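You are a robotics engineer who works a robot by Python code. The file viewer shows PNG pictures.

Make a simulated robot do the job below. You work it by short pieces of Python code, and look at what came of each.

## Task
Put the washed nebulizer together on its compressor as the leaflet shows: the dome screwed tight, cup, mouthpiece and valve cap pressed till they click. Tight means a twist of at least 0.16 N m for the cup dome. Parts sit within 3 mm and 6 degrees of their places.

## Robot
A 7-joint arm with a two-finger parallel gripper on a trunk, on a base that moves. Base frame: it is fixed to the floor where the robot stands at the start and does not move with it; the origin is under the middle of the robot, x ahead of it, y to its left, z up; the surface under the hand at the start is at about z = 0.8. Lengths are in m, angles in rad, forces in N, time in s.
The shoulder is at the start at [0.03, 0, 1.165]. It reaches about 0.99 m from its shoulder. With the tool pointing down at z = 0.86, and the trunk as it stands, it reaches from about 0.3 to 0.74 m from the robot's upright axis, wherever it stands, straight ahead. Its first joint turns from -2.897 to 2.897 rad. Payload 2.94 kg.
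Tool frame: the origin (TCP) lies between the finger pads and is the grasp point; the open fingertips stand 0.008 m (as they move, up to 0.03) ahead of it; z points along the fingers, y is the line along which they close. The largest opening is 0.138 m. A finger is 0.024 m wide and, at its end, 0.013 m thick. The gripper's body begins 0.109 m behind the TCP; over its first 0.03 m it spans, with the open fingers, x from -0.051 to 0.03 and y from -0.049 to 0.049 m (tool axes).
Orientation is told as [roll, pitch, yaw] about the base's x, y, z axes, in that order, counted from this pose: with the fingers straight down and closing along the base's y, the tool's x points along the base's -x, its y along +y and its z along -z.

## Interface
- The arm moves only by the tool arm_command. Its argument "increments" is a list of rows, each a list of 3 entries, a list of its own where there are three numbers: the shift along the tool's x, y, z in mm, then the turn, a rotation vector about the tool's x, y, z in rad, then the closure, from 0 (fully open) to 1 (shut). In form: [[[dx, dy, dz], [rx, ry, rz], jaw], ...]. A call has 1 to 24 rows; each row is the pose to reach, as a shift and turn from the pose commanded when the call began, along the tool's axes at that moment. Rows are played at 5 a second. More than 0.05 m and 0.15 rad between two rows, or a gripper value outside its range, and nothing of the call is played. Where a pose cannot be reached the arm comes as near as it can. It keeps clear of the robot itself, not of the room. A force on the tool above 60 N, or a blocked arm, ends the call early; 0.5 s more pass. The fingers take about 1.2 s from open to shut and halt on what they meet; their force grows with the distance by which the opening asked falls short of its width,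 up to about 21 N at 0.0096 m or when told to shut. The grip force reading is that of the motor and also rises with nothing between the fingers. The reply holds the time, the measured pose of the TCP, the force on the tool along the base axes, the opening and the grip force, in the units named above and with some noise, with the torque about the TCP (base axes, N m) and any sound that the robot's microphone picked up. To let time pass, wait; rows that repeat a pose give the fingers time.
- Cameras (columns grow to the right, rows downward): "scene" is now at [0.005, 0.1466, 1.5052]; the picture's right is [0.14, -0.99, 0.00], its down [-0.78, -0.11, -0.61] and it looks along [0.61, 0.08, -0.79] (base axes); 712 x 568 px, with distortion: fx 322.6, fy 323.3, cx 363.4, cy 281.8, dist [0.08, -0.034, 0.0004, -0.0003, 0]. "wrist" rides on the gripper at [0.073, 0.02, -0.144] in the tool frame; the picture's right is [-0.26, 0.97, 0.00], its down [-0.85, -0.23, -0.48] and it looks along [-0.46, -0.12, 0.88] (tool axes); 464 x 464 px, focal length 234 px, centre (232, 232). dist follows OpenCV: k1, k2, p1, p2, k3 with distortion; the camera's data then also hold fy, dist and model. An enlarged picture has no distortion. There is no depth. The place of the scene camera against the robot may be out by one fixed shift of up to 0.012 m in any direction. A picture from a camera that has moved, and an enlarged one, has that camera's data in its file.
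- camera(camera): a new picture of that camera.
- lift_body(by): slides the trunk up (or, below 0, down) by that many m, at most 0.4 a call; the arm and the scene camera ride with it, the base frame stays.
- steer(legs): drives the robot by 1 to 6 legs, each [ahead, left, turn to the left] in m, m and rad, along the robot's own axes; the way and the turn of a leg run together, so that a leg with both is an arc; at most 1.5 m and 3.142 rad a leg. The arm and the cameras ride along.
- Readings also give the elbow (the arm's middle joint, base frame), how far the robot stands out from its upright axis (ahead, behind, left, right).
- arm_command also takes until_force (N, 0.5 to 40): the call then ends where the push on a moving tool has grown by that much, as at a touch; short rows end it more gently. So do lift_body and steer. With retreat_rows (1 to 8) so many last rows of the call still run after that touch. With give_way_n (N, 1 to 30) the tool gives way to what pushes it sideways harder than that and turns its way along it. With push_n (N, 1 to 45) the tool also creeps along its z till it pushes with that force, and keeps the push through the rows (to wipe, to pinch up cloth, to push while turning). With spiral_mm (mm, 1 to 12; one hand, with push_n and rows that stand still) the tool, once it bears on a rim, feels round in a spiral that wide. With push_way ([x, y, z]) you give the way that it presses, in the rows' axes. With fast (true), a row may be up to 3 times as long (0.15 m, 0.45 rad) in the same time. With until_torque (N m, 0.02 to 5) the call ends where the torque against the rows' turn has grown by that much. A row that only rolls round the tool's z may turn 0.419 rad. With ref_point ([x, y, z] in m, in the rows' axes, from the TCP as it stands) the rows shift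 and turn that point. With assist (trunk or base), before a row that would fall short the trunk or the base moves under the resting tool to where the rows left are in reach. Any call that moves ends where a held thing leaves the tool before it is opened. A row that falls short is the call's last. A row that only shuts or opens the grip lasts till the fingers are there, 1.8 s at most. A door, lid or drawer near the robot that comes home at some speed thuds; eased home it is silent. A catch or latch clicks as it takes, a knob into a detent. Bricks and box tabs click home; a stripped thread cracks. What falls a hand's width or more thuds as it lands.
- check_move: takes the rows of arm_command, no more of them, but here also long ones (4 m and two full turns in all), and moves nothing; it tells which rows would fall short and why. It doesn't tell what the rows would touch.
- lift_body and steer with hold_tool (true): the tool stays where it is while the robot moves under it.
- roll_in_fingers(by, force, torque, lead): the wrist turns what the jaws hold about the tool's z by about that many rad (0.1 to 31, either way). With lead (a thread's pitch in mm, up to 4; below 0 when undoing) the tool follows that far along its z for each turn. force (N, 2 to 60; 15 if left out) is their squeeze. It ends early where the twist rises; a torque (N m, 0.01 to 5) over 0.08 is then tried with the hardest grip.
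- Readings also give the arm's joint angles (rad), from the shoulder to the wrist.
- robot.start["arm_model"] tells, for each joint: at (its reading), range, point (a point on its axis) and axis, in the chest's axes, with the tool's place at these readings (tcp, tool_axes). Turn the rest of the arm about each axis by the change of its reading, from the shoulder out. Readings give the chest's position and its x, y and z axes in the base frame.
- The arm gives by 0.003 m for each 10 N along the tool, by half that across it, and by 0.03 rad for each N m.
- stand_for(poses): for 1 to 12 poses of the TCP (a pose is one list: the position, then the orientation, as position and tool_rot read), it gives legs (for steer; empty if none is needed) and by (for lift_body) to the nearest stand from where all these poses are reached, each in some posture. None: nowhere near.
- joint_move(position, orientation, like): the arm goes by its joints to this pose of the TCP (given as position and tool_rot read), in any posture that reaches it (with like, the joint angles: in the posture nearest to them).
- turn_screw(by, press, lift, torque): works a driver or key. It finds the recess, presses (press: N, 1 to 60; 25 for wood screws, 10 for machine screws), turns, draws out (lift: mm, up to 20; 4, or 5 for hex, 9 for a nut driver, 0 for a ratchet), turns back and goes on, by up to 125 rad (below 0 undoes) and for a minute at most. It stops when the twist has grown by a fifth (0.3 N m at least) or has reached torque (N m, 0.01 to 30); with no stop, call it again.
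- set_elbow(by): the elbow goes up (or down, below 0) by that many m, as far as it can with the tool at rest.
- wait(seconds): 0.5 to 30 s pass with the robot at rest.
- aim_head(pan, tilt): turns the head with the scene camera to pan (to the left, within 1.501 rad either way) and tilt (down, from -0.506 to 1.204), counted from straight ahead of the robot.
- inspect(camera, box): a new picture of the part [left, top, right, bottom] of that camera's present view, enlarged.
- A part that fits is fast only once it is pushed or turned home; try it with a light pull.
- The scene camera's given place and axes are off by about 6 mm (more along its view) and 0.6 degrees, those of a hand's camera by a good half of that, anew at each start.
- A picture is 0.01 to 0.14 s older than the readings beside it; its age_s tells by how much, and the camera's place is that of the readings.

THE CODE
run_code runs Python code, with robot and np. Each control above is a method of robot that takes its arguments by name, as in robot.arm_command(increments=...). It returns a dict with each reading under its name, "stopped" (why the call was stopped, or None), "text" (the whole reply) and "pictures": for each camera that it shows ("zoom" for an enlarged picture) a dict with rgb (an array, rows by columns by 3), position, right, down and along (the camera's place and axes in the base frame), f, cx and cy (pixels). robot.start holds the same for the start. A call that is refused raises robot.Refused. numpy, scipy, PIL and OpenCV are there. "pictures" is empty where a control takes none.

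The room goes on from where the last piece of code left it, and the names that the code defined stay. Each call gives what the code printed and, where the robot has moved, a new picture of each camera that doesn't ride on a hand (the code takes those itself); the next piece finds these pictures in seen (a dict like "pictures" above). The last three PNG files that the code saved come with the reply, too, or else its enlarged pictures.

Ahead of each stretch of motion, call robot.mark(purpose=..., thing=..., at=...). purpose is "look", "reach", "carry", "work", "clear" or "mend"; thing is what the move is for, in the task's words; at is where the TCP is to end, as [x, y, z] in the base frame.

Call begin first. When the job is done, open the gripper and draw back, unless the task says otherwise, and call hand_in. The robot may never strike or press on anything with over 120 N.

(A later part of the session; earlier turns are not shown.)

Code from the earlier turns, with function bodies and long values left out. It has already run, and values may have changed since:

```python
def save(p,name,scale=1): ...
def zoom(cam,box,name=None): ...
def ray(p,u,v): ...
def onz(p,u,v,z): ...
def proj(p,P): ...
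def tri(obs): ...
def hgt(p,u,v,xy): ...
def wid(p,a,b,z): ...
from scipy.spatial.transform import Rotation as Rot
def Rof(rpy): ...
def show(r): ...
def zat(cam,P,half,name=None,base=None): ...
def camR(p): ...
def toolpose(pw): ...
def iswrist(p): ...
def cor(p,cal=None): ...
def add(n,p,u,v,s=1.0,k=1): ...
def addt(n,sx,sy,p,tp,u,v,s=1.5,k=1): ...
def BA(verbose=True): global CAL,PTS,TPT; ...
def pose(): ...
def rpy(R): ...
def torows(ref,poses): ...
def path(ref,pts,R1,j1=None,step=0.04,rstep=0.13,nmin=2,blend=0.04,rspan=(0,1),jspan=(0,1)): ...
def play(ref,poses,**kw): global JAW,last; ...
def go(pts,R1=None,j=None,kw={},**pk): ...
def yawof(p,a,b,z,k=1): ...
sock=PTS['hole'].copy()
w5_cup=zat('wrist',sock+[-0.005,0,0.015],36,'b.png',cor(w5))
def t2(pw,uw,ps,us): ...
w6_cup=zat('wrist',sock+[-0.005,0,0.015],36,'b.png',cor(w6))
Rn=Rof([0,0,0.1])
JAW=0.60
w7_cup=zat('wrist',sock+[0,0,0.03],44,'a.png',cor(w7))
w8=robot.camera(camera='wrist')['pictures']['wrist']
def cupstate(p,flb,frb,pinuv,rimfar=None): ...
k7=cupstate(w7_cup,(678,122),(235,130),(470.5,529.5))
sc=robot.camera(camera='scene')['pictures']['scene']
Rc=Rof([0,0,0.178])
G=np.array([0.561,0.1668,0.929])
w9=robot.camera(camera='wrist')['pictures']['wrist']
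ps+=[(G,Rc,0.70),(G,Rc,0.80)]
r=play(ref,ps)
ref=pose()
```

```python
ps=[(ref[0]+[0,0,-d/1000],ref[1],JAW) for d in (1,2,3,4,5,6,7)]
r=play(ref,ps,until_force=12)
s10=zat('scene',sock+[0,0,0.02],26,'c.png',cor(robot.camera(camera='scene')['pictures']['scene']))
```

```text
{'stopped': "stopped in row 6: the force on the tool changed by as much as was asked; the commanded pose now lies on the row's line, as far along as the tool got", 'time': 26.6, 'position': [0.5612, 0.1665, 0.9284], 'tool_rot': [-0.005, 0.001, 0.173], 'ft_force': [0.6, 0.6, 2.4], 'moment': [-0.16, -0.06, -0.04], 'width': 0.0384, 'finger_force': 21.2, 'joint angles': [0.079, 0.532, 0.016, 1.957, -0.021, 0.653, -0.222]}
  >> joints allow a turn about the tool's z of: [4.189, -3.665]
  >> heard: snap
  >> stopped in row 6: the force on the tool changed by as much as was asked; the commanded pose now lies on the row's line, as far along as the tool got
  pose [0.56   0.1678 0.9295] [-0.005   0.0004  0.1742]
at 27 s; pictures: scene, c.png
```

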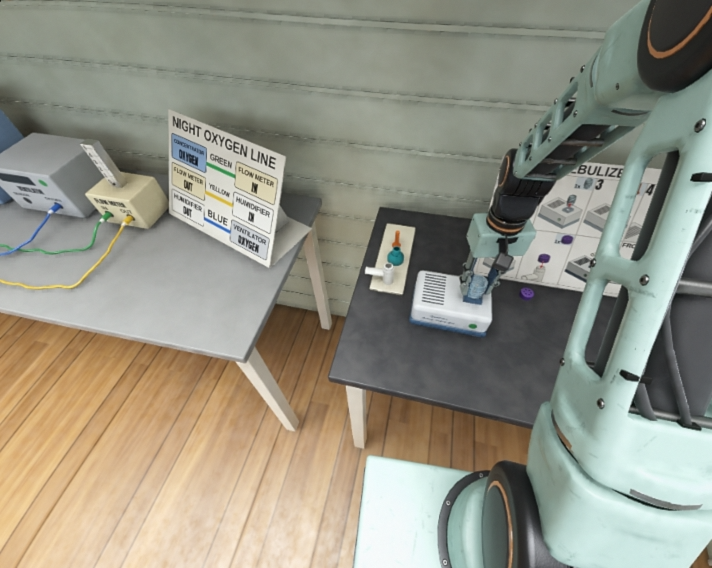

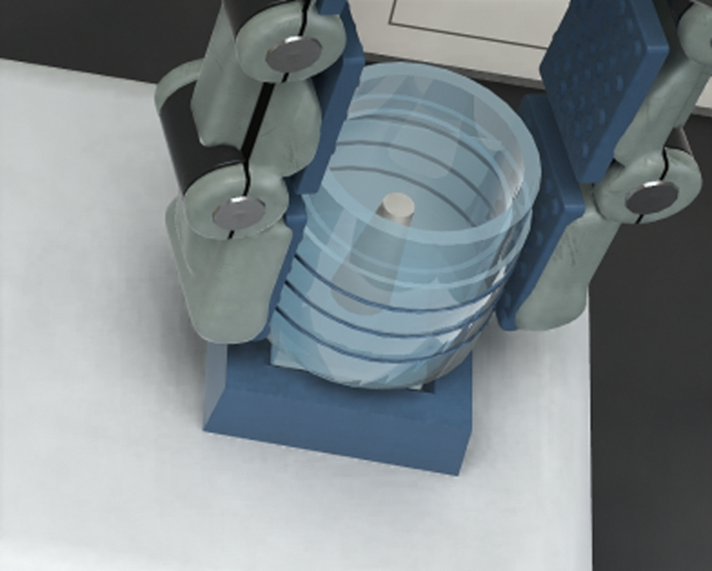

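```python
ref=pose()
robot.mark(purpose='work',thing='cup',at=list(ref[0]))
r=play(ref,[(ref[0]+[0,0,d/1000],ref[1],JAW) for d in (0.6,1.2,1.2,1.2)])
if 'pop' not in r['text'] and r['ft_force'][2]<-1:
    ref=pose()
    robot.mark(purpose='clear',thing='cup',at=list(ref[0]))
    r=play(ref,[(ref[0]+[0,0,-.0009],ref[1],JAW),(ref[0]+[0,0,-.0009],ref[1],0.60)])
s10=zat('scene',sock+[0,0,0.02],26,'c.png',cor(robot.camera(camera='scene')['pictures']['scene']))
```

```text
{'stopped': None, 'time': 27.5, 'position': [0.5613, 0.1665, 0.9284], 'tool_rot': [-0.003, 0.003, 0.173], 'ft_force': [-2.7, -0.3, -0.2], 'moment': [-0.22, -0.06, 0.0], 'width': 0.0384, 'finger_force': 21.4, 'joint angles': [0.079, 0.532, 0.017, 1.955, -0.021, 0.656, -0.222]}
  >> mean force: [-2.54, -0.48, -0.07]
  >> joints allow a turn about the tool's z of: [4.189, -3.665]
  pose [0.5609 0.1672 0.9286] [-0.0043  0.0022  0.1743]
at 28 s; pictures: scene, c.png
```

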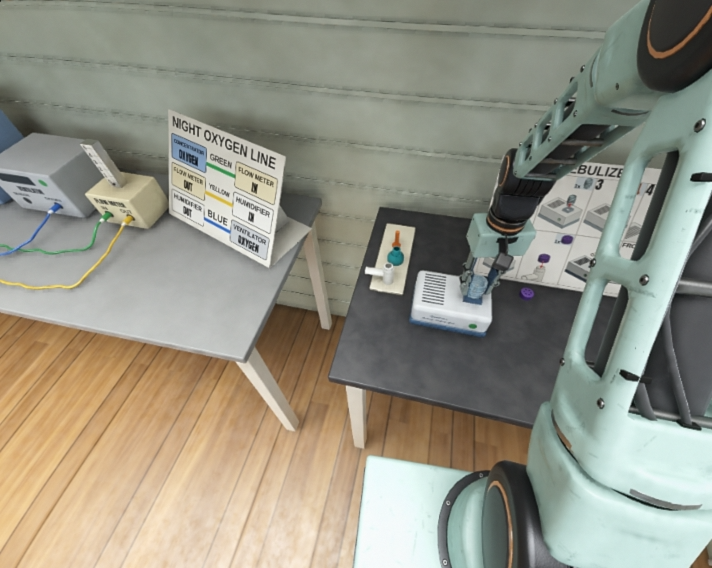

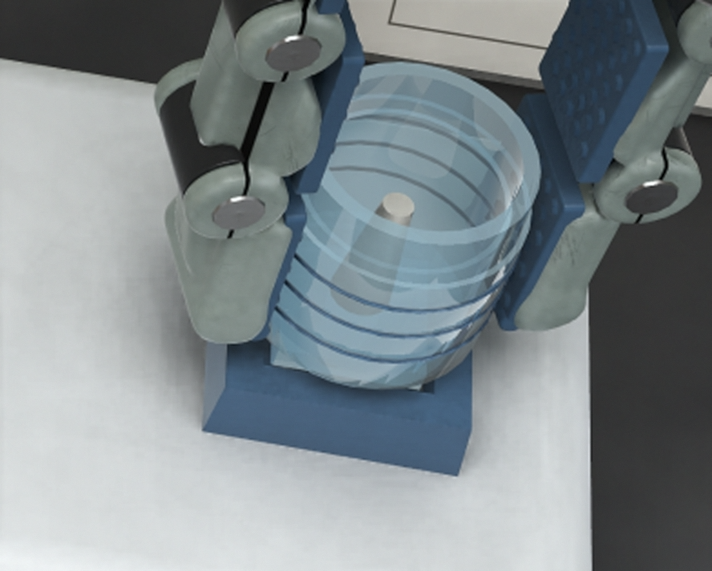

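```python
ref=pose()
robot.mark(purpose='work',thing='cup',at=list(ref[0]))
r=play(ref,[(ref[0]+[-.0003,0,d/1000],ref[1],JAW) for d in (0.9,0.9,0.9)])
if 'pop' not in r['text'] and r['mean force'][2]<-1:
    ref=pose()
    robot.mark(purpose='clear',thing='cup',at=list(ref[0]))
    r=play(ref,[(ref[0]+[0,0,-.0011],ref[1],JAW),(ref[0]+[0,0,-.0011],ref[1],0.60)])
s10=zat('scene',sock+[0,0,0.02],26,'c.png',cor(robot.camera(camera='scene')['pictures']['scene']))
```

```text
{'stopped': None, 'time': 28.8, 'position': [0.5606, 0.1678, 0.9326], 'tool_rot': [0.001, 0.001, 0.174], 'ft_force': [0.1, 0.1, -0.7], 'moment': [0.03, -0.01, 0.01], 'width': 0.0384, 'finger_force': 21.3, 'joint angles': [0.086, 0.527, 0.021, 1.951, -0.016, 0.667, -0.23]}
  >> mean force: [-0.64, 0.12, 0.19]
  >> joints allow a turn about the tool's z of: [4.189, -3.665]
  >> heard: pop
  pose [0.5609 0.1668 0.9328] [0.0024 0.0017 0.1745]
at 29 s; pictures: scene, c.png
```

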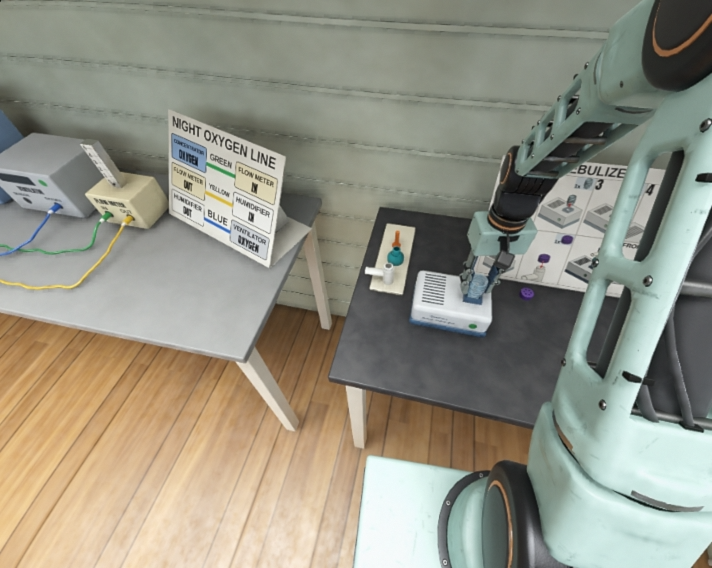

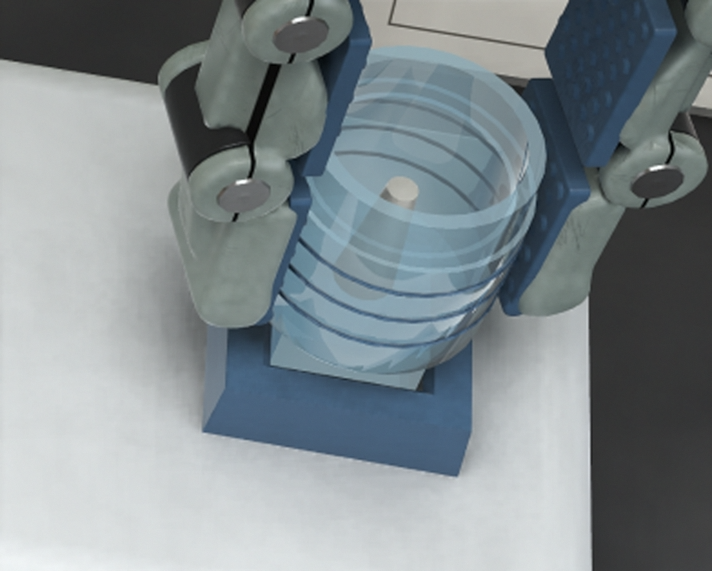

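```python
ref=pose();Rr=Rot.from_rotvec([-0.0065,-0.002,0]).as_matrix()@ref[1]
robot.mark(purpose='mend',thing='cup',at=list(ref[0]+[0,0,-.0045]))
r=play(ref,[(ref[0]+[0,0,d/1000],Rr,JAW) for d in (4,9,10,7,3,0)])
ref=pose()
r=play(ref,[(ref[0]+[0,0,-d/1000],ref[1],JAW) for d in (1.5,3,4,5,6,7,8,9,10,11)],until_force=16)
s10=zat('scene',sock+[0,0,0.02],26,'c.png',cor(robot.camera(camera='scene')['pictures']['scene']))
```

```text
{'stopped': None, 'time': 31.1, 'position': [0.5603, 0.1669, 0.9307], 'tool_rot': [-0.005, 0.005, 0.176], 'ft_force': [-0.4, -0.6, 0.3], 'moment': [0.0, 0.02, 0.05], 'width': 0.0384, 'finger_force': 21.3, 'joint angles': [0.075, 0.531, 0.016, 1.953, -0.024, 0.66, -0.218]}
  >> joints allow a turn about the tool's z of: [4.189, -3.665]
  pose [0.5607 0.1674 0.93  ] [-0.0064  0.003   0.1748]
{'stopped': "stopped in row 9: the force on the tool changed by as much as was asked; the commanded pose now lies on the row's line, as far along as the tool got", 'time': 33.5, 'position': [0.5598, 0.1664, 0.9289], 'tool_rot': [-0.005, 0.005, 0.176], 'ft_force': [-3.6, 0.5, 2.8], 'moment': [-0.01, 0.04, 0.0], 'width': 0.0384, 'finger_force': 21.3, 'joint angles': [0.073, 0.534, 0.014, 1.953, -0.026, 0.656, -0.216]}
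  >> joints allow a turn about the tool's z of: [4.189, -3.665]
  >> heard: snap
  >> stopped in row 9: the force on the tool changed by as much as was asked; the commanded pose now lies on the row's line, as far along as the tool got
  pose [0.5602 0.1677 0.9293] [-0.0082  0.0035  0.1746]
at 33 s; pictures: scene, c.png
```

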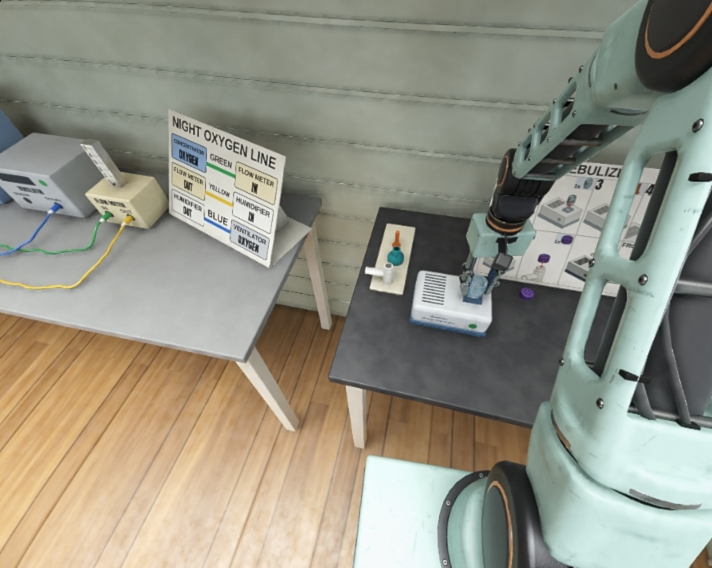

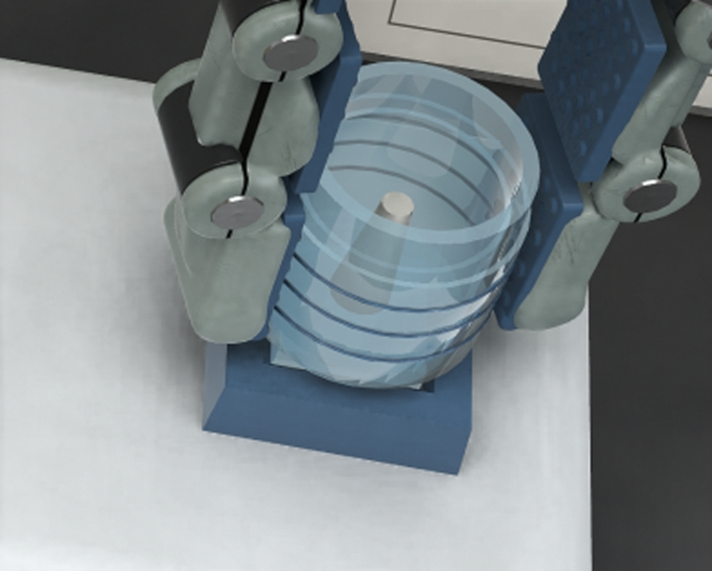

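```python
ref=pose()
robot.mark(purpose='work',thing='cup',at=list(ref[0]))
r=play(ref,[(ref[0]+[-.0004,0,d/1000],ref[1],JAW) for d in (0.4,0.8,1.1,1.3)],until_force=4.5)
s10=zat('scene',sock+[0,0,0.02],26,'c.png',cor(robot.camera(camera='scene')['pictures']['scene']))
```

```text
{'stopped': None, 'time': 34.5, 'position': [0.5598, 0.1664, 0.9289], 'tool_rot': [-0.005, 0.005, 0.176], 'ft_force': [-1.5, -0.3, -2.0], 'moment': [-0.04, 0.05, 0.0], 'width': 0.0384, 'finger_force': 20.6, 'joint angles': [0.073, 0.532, 0.014, 1.957, -0.024, 0.654, -0.216]}
  >> joints allow a turn about the tool's z of: [4.189, -3.665]
  pose [0.5602 0.1677 0.9294] [-0.0082  0.0028  0.1748]
at 35 s; pictures: scene, c.png
```

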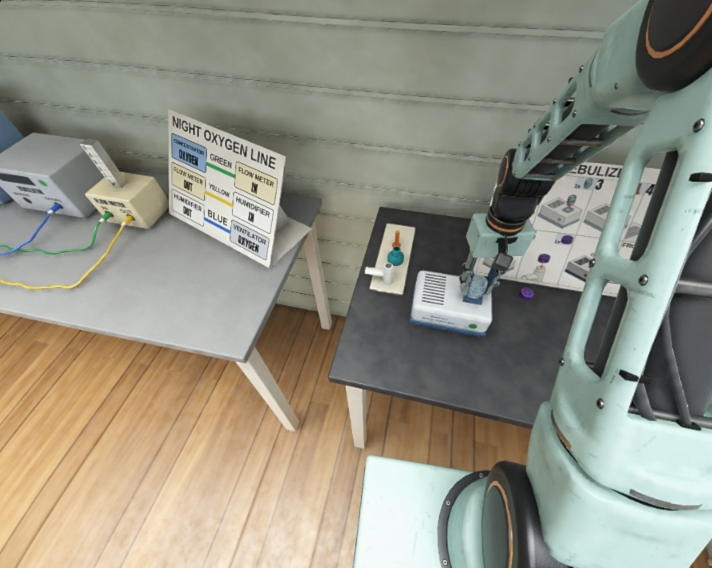

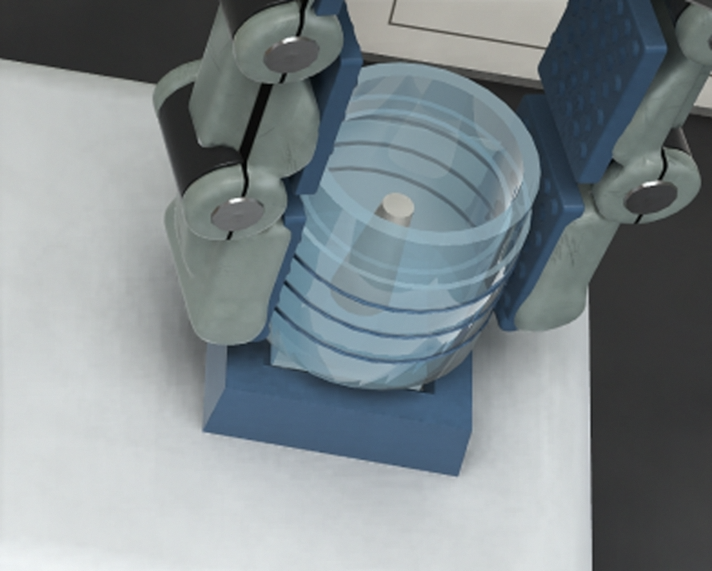

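```python
ref=pose()
robot.mark(purpose='clear',thing='cup',at=list(ref[0]))
r=play(ref,[(ref[0]+[0,0,-.0013],ref[1],JAW),(ref[0]+[0,0,-.0013],ref[1],0.60)])
s10=zat('scene',sock+[0,0,0.02],26,'c.png',cor(robot.camera(camera='scene')['pictures']['scene']))
w10=robot.camera(camera='wrist')['pictures']['wrist'];w10_cup=zat('wrist',sock+[0,0,0.03],56,'a.png',cor(w10))
```

```text
{'stopped': None, 'time': 35.2, 'position': [0.5591, 0.1671, 0.9286], 'tool_rot': [-0.005, 0.003, 0.176], 'ft_force': [-0.1, 0.3, 0.0], 'moment': [0.0, 0.0, 0.0], 'width': 0.0547, 'finger_force': 0.1, 'joint angles': [0.073, 0.534, 0.014, 1.955, -0.026, 0.653, -0.216]}
  >> joints allow a turn about the tool's z of: [4.189, -3.665]
  pose [0.5597 0.1672 0.9276] [-0.0086  0.002   0.1747]
at 35 s; pictures: scene, c.png, a.png
```

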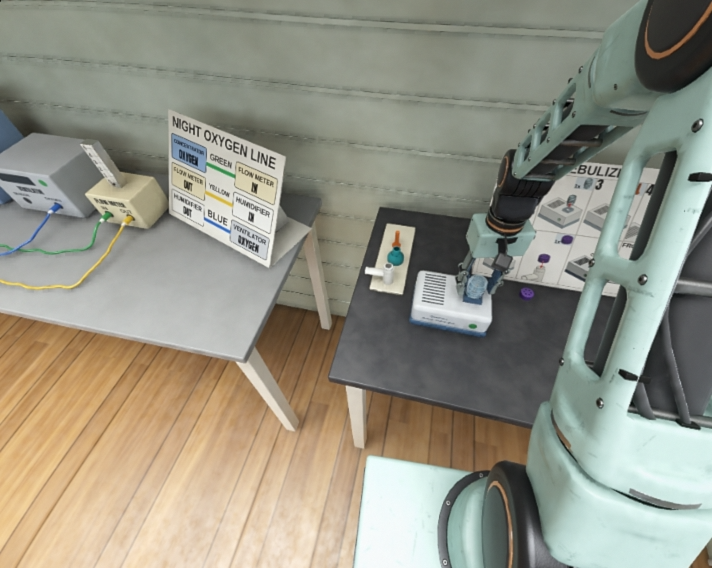

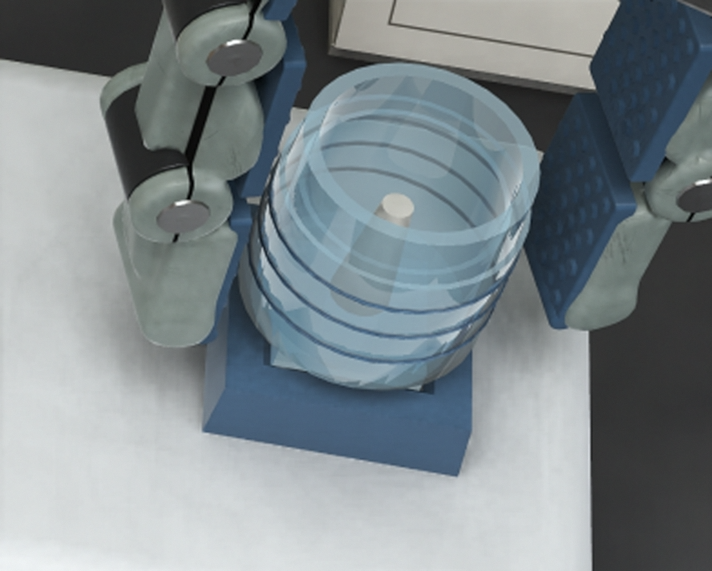

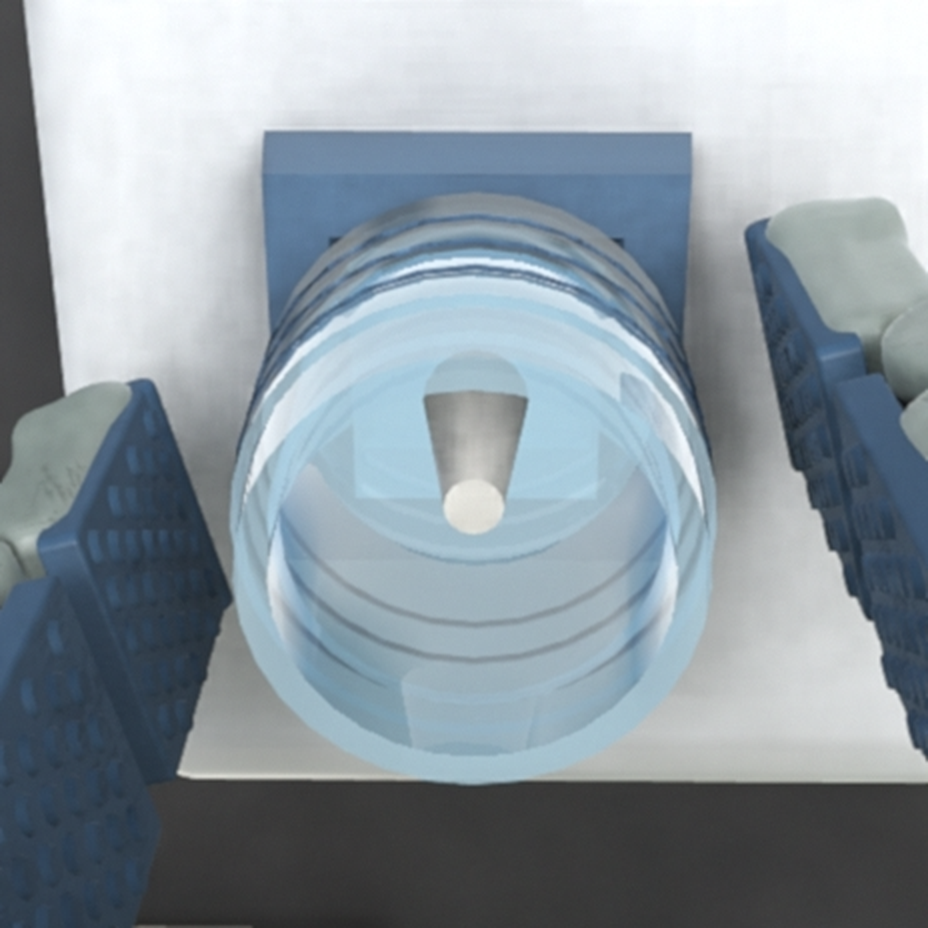

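```python
N1=np.array([0.770,0.3519,0.897])
robot.mark(purpose='reach',thing='nozzle',at=list(N1))
ref=pose()
r=go([ref[0]+[0,0,0.078],[0.765,0.348,0.955],N1],Rn,0.76,step=0.045,blend=0.035,jspan=(0.25,0.9))
w11=robot.camera(camera='wrist')['pictures']['wrist'];tp11=toolpose(w11)
w11_noz=zat('wrist',[0.77,0.352,0.85],44,'a.png',cor(w11));w11_dome=zat('wrist',[0.7135,0.350,0.84],38,'b.png',cor(w11))
s11=zat('scene',[0.77,0.352,0.855],28,'c.png',cor(robot.camera(camera='scene')['pictures']['scene']))
```

```text
{'stopped': None, 'time': 37.9, 'position': [0.7699, 0.352, 0.8976], 'tool_rot': [-0.001, 0.004, 0.108], 'ft_force': [-0.3, -0.1, 0.1], 'moment': [0.01, 0.03, -0.04], 'width': 0.0331, 'finger_force': 0.0, 'joint angles': [-0.222, 1.162, 0.028, 0.815, -0.028, 1.168, 0.134]}
  >> joints allow a turn about the tool's z of: [3.142, -3.316]
  pose [0.7688 0.3522 0.8975] [-0.0015  0.0038  0.1079]
at 38 s; pictures: scene, a.png, b.png, c.png
```

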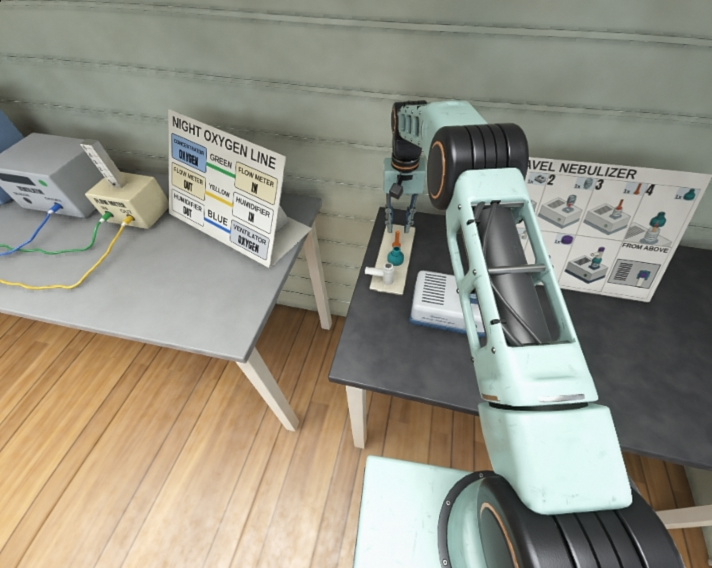

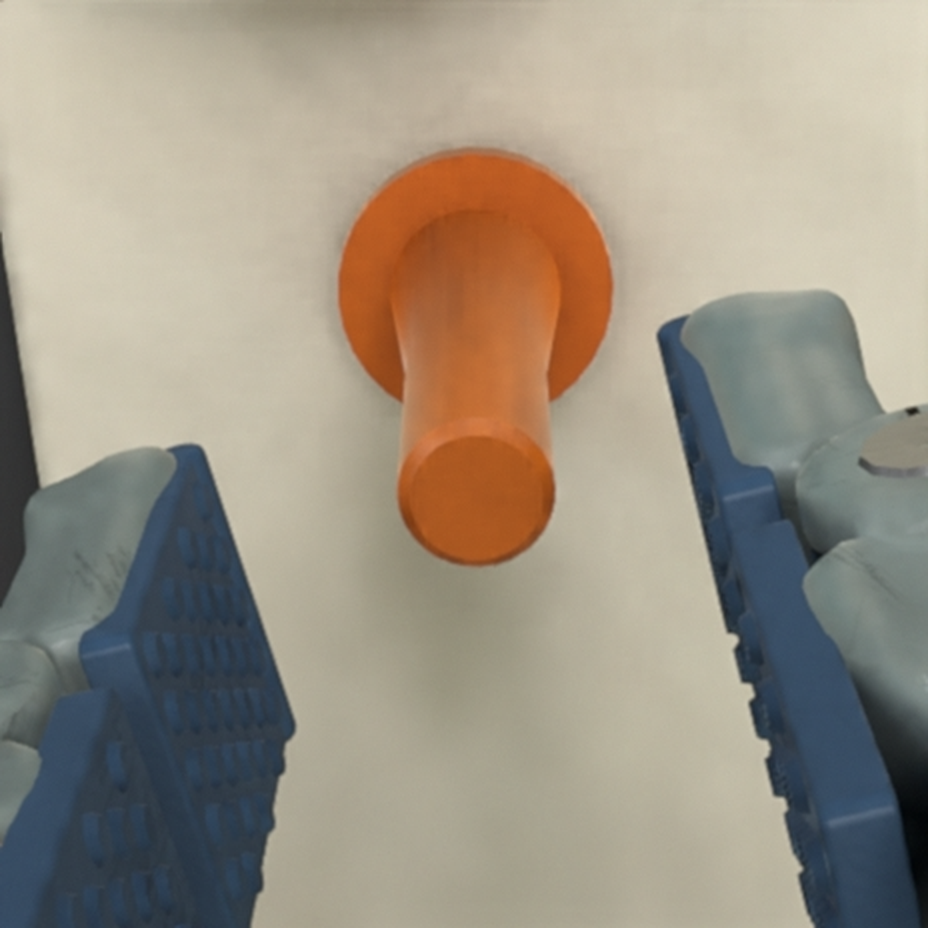

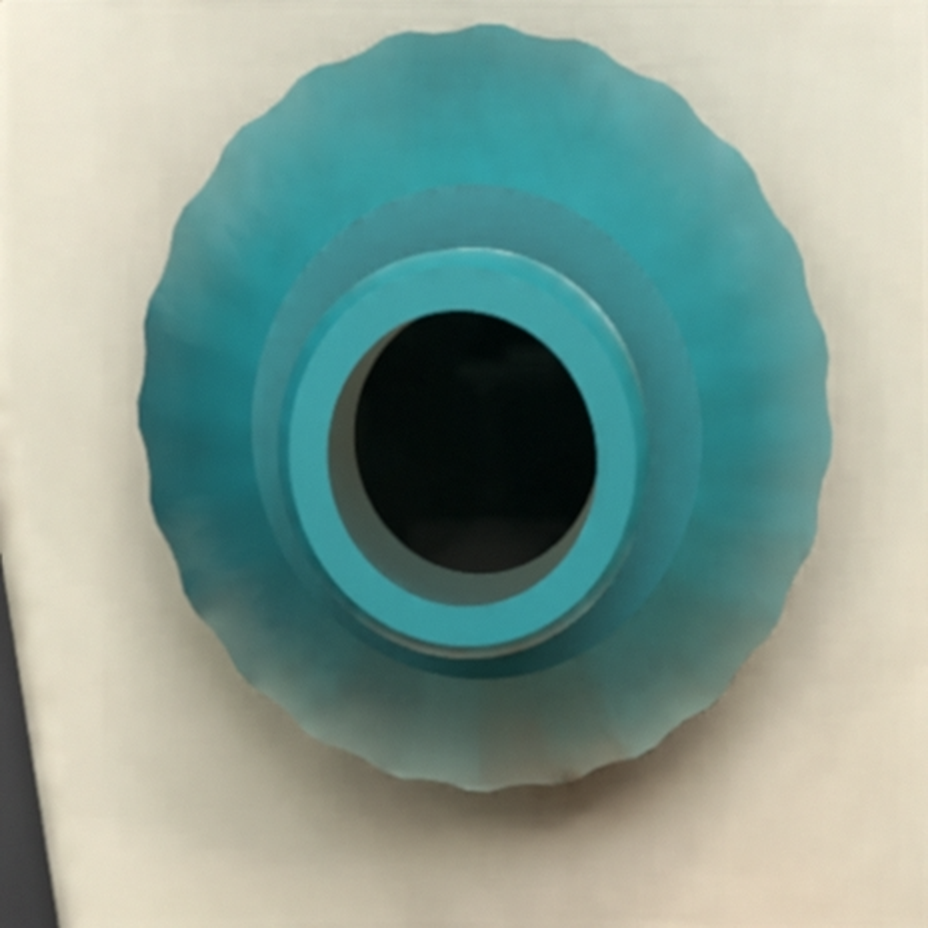

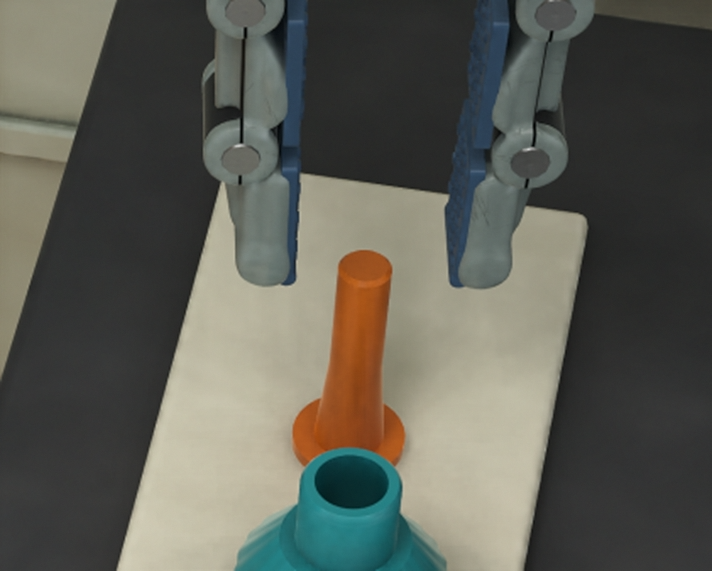

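```python
nt=t2(w11_noz,(477,499),s11,(365,266));print(nt)
ta=t2(w11_noz,(657,331),s11,(297,284));tb=t2(w11_noz,(203,445),s11,(449,287));print(ta,tb)
intool=lambda tp,P: tp[1].T@(np.array(P)-tp[0])
print('tool: noz',intool(tp11,nt[0]),intool(tp11,ta[0]),intool(tp11,tb[0]))
n1=onz(cor(w11_noz),477/2-.25,499/2-.25,0.860);print(n1,intool(tp11,n1),'flange',onz(cor(w11_noz),476/2-.25,291/2-.25,0.808))
print('dome',onz(cor(w11_dome),462.5/2-.25,459/2-.25,0.8508),t2(w11_dome,(462.5,459),s11,(351.5,481)))
G=np.array([n1[0],n1[1],0.8768])
robot.mark(purpose='reach',thing='nozzle',at=list(G))
ref=pose();ps=path(ref,[G],Rn,0.84,step=0.012)
ps+=[(G,Rn,0.89),(G,Rn,1.0)]
r=play(ref,ps)
w12=robot.camera(camera='wrist')['pictures']['wrist'];tp12=toolpose(w12)
w12_noz=zat('wrist',[0.77,0.352,0.84],44,'a.png',cor(w12))
s12=zat('scene',[0.77,0.352,0.845],26,'c.png',cor(robot.camera(camera='scene')['pictures']['scene']))
```

```text
(array([0.7683, 0.3524, 0.862 ]), [0.0005091477936020152, 0.0005091477936020809])
(array([0.7559, 0.3669, 0.8667]), [0.0006708906474769202, 0.0006708906474768825]) (array([0.7597, 0.3338, 0.8659]), [0.0004911956529654686, 0.0004911956529653874])
tool: noz [0.0004 0.0003 0.0355] [0.0111 0.016  0.0308] [ 0.0109 -0.0173  0.0316]
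[0.769  0.3528 0.86  ] [-0.0004  0.0006  0.0374] flange [0.7685 0.3528 0.808 ]
dome [0.7123 0.351  0.8508] (array([0.7123, 0.3506, 0.8522]), [0.000526733138805171, 0.0005267331388051731])
{'stopped': None, 'time': 39.7, 'position': [0.7699, 0.3517, 0.878], 'tool_rot': [0.001, -0.002, 0.091], 'ft_force': [-0.9, 0.3, 1.7], 'moment': [-0.03, 0.01, 0.03], 'width': 0.0121, 'finger_force': 20.4, 'joint angles': [-0.222, 1.183, 0.024, 0.834, -0.026, 1.121, 0.15]}
  >> mean force: [0.17, 0.15, 0.31]
  >> joints allow a turn about the tool's z of: [3.142, -3.491]
  pose [0.7691 0.3515 0.8777] [-0.0014 -0.0054  0.0925]
at 40 s; pictures: scene, a.png, c.png
```

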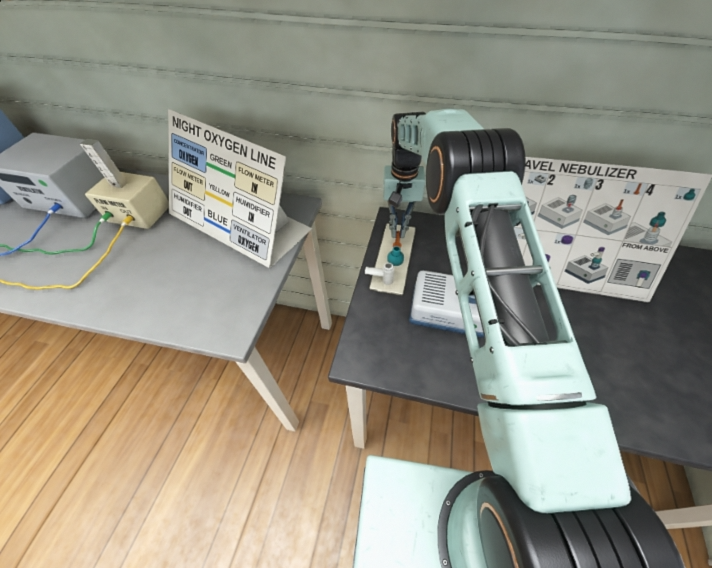

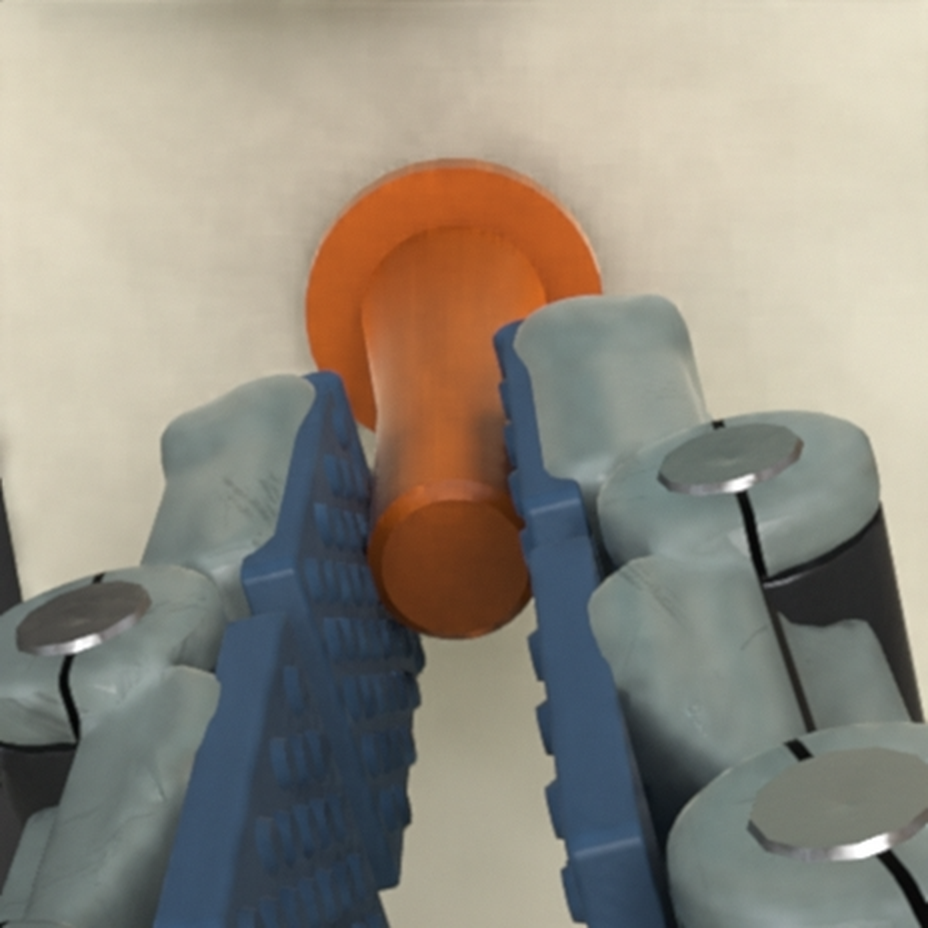

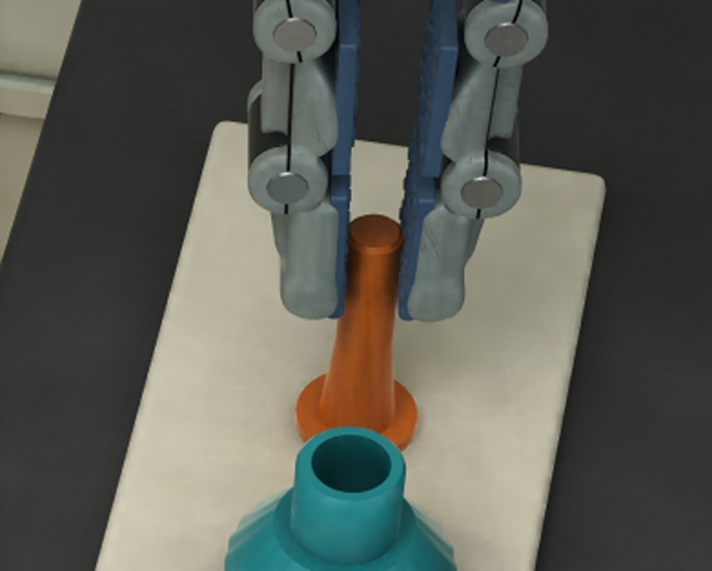

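```python
fl12=onz(cor(w12_noz),454/2-.25,310/2-.25,0.808);tp_=onz(cor(w12_noz),454/2-.25,567/2-.25,0.860);print(intool(tp12,fl12),intool(tp12,tp_))
AX=np.array([0.5608,0.1668,0]);Rn2=Rof([0,-0.003,0.175])
T=AX+[0,0,1.010]
robot.mark(purpose='carry',thing='nozzle',at=list(AX+[0,0,0.965]))
ref=pose()
r=go([ref[0]+[0,0,0.10],AX+[0.012,0.011,1.04],T],Rn2,step=0.04,blend=0.04)
w13=robot.camera(camera='wrist')['pictures']['wrist'];tp13=toolpose(w13)
w13_n=zat('wrist',AX+[0,0,0.94],50,'a.png',cor(w13))
s13=zat('scene',AX+[0,0,0.935],30,'c.png',cor(robot.camera(camera='scene')['pictures']['scene']))
```

```text
[ 0.0007 -0.0001  0.0697] [-0.0004 -0.0003  0.0177]
{'stopped': None, 'time': 42.7, 'position': [0.5613, 0.1668, 1.0085], 'tool_rot': [0.003, 0.007, 0.177], 'ft_force': [-0.3, -0.7, -0.2], 'moment': [0.05, -0.01, 0.0], 'width': 0.0121, 'finger_force': 21.0, 'joint angles': [0.086, 0.393, 0.019, 1.894, -0.009, 0.862, -0.241]}
  >> joints allow a turn about the tool's z of: [4.189, -3.665]
  pose [0.5631 0.1652 1.0092] [0.0018 0.0052 0.1779]
at 43 s; pictures: scene, a.png, c.png
```

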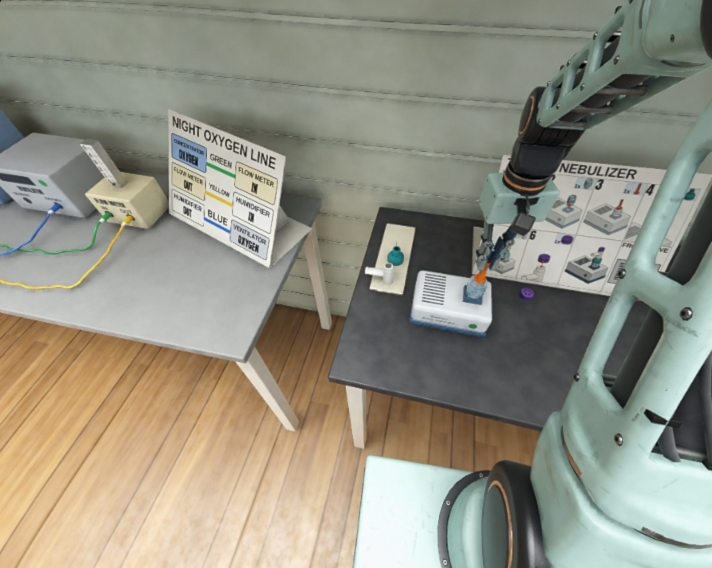

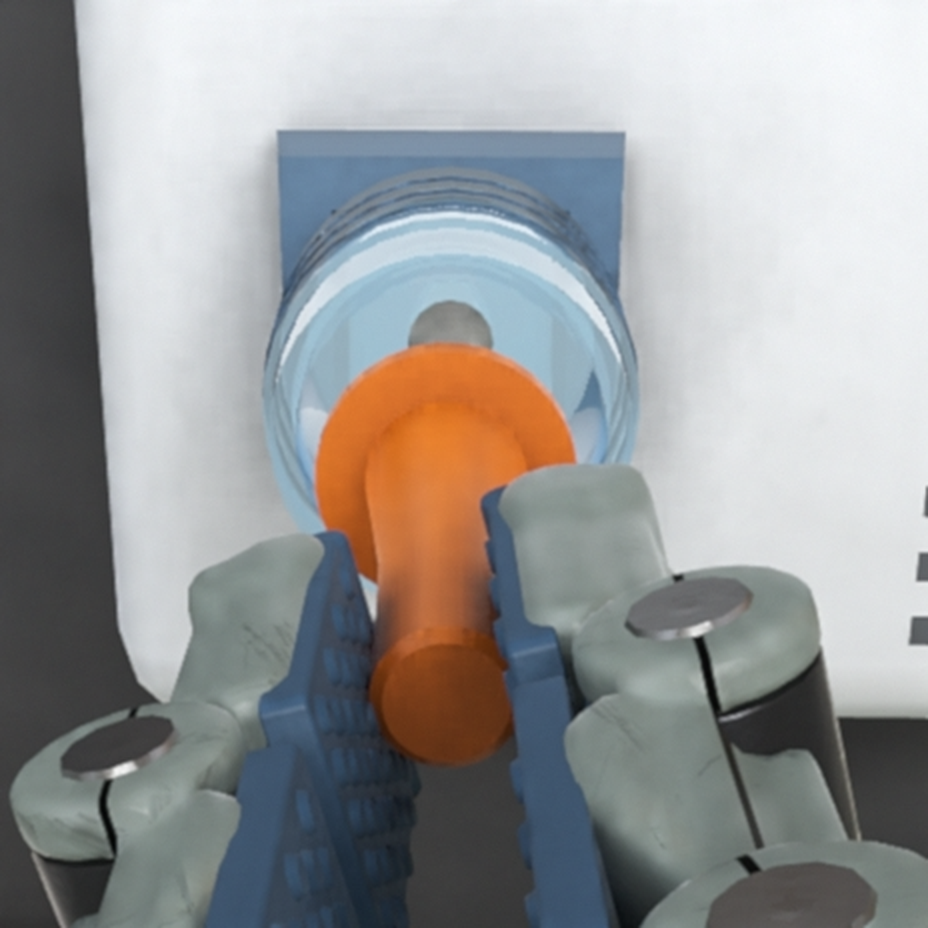

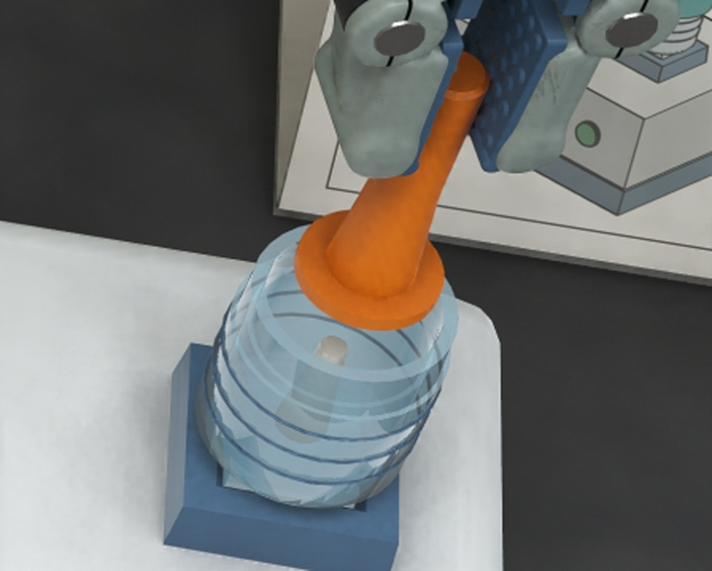

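```python
def W(p,u,v,z): return onz(cor(p),u/2-.25,v/2-.25,z)
def sockc(p,flb,frb):
    A=W(p,*flb,0.8747);B=W(p,*frb,0.8747);d=A-B;y=np.arctan2(-d[0],d[1]);print('  sock w',np.linalg.norm(d),'yaw',y)
    return (A+B)/2+0.021*np.array([np.cos(y),np.sin(y),0])
k13=sockc(w13_n,(626,131),(277,129));f13=W(w13_n,447,476,tp13[0][2]-0.0697);t13=W(w13_n,445,704,tp13[0][2]-0.0177)
print(k13,W(w13_n,451,342,0.8927),f13,t13,f13-k13)
print('scene',onz(cor(s13),371,264,f13[2]),onz(cor(s13),332,349,0.9165),onz(cor(s13),354,300,0.9312))
```

```text
sock w 0.04188865377142858 yaw -0.08893207104867104
[0.561  0.1656 0.8747] [0.5609 0.1657 0.8927] [0.562  0.1651 0.9395] [0.5634 0.1649 0.9915] [ 0.0009 -0.0005  0.0648]
scene [0.5627 0.1654 0.9395] [0.5605 0.1665 0.9165] [0.5607 0.1664 0.9312]
at 43 s; pictures: none, as the robot has not moved
```

```python
ref=pose();Rr=Rot.from_rotvec([0,-0.015,0]).as_matrix()@ref[1]
robot.mark(purpose='carry',thing='nozzle',at=list(ref[0]+[-.0021,.0006,-.044]))
r=play(ref,[(ref[0]+[-.0021,.0006,-d/1000],Rr,JAW) for d in (4,9,14,19,24,29,33,37,39.5,41,42.5,44,45.5)],until_force=2.5)
w14=robot.camera(camera='wrist')['pictures']['wrist'];tp14=toolpose(w14)
w14_n=zat('wrist',AX+[0,0,0.92],50,'a.png',cor(w14))
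s14=zat('scene',AX+[0,0,0.92],30,'c.png',cor(robot.camera(camera='scene')['pictures']['scene']))
```

```text
{'stopped': "stopped in row 13: the force on the tool changed by as much as was asked; the commanded pose now lies on the row's line, as far along as the tool got", 'time': 45.9, 'position': [0.5606, 0.1678, 0.9657], 'tool_rot': [0.0, -0.012, 0.178], 'ft_force': [-0.1, -0.4, 0.5], 'moment': [0.01, -0.01, 0.01], 'width': 0.0121, 'finger_force': 20.8, 'joint angles': [0.082, 0.454, 0.019, 1.948, -0.009, 0.728, -0.237]}
  >> joints allow a turn about the tool's z of: [4.189, -3.665]
  >> stopped in row 13: the force on the tool changed by as much as was asked; the commanded pose now lies on the row's line, as far along as the tool got
  pose [0.5609 0.1671 0.9654] [-0.0006 -0.0128  0.1785]
at 46 s; pictures: scene, a.png, c.png
```

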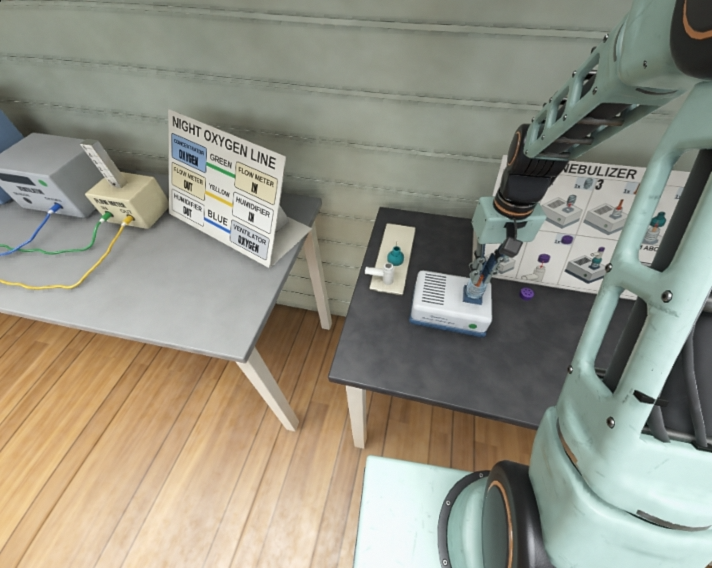

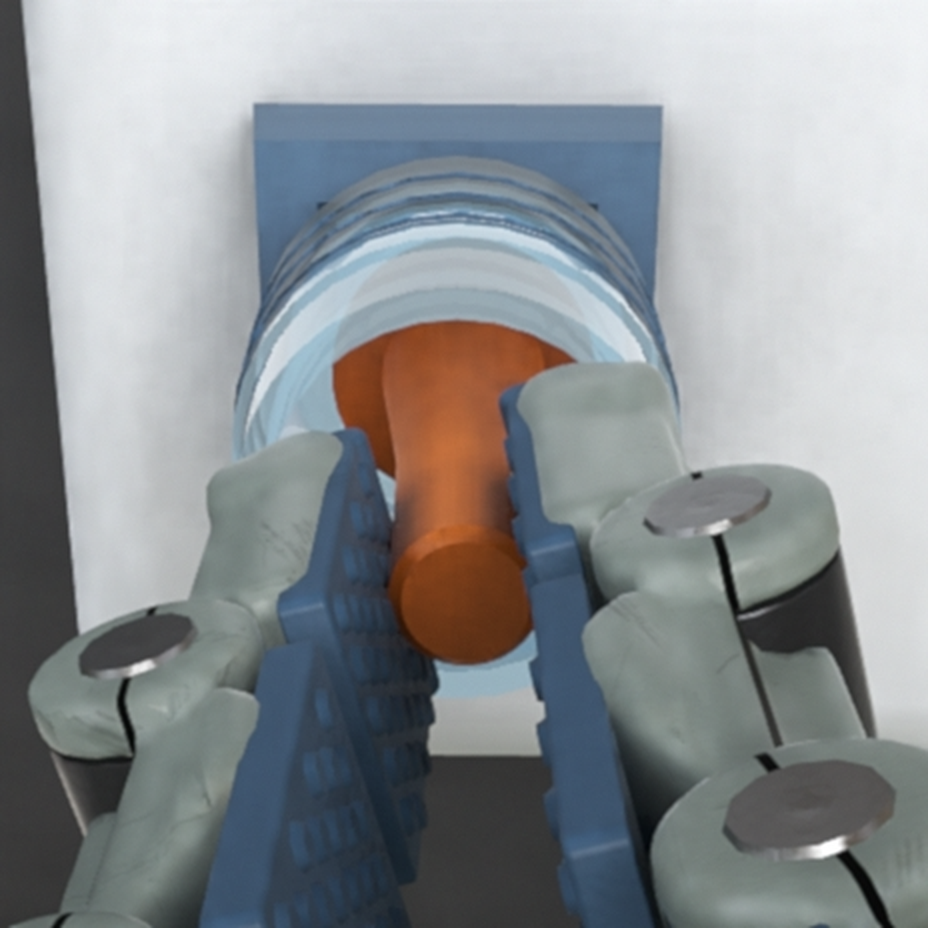

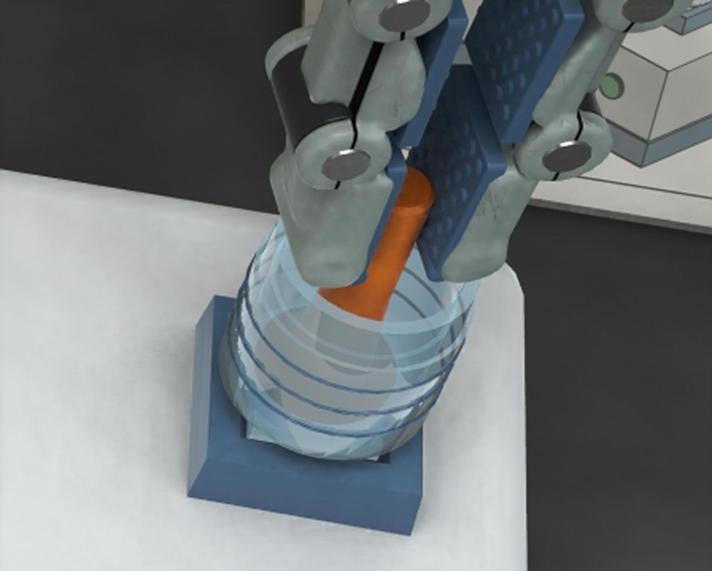

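```python
ref=pose()
robot.mark(purpose='clear',thing='nozzle',at=list(ref[0]))
r=play(ref,[(ref[0],ref[1],0.78)])
Rd=Rof([0,0,1.40]);D1=np.array([0.7126,0.3508,0.875])
robot.mark(purpose='reach',thing='dome',at=list(D1))
ref=pose()
r=go([ref[0]+[0,0,0.045],[0.705,0.343,0.96],D1],Rd,0.50,step=0.04,rstep=0.145,blend=0.03,rspan=(0.04,0.95),jspan=(0,0.7))
w15=robot.camera(camera='wrist')['pictures']['wrist'];tp15=toolpose(w15)
w15_d=zat('wrist',[0.7126,0.3508,0.835],50,'a.png',cor(w15));save(w15,'b.png',2)
s15=zat('scene',[0.7126,0.3508,0.85],30,'c.png',cor(robot.camera(camera='scene')['pictures']['scene']))
```

```text
{'stopped': None, 'time': 46.4, 'position': [0.5613, 0.1684, 0.9656], 'tool_rot': [0.0, -0.012, 0.178], 'ft_force': [-0.3, 0.9, -0.6], 'moment': [0.0, -0.01, 0.0], 'width': 0.0297, 'finger_force': 0.1, 'joint angles': [0.08, 0.454, 0.019, 1.95, -0.009, 0.728, -0.236]}
  >> mean force: [0.15, -0.36, 0.38]
  >> joints allow a turn about the tool's z of: [4.189, -3.665]
  pose [0.5611 0.1679 0.967 ] [-0.0005 -0.0131  0.1787]
{'stopped': None, 'time': 49.2, 'position': [0.7126, 0.3522, 0.8743], 'tool_rot': [-0.001, -0.007, 1.398], 'ft_force': [1.0, -0.2, -0.7], 'moment': [0.02, -0.01, 0.0], 'width': 0.0686, 'finger_force': 0.1, 'joint angles': [-0.096, 1.019, 0.276, 1.216, -0.286, 0.937, -0.984]}
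  >> joints allow a turn about the tool's z of: [4.538, -2.269]
  pose [0.7122 0.3527 0.8746] [-0.0023 -0.0075  1.3983]
at 49 s; pictures: scene, a.png, b.png, c.png
```

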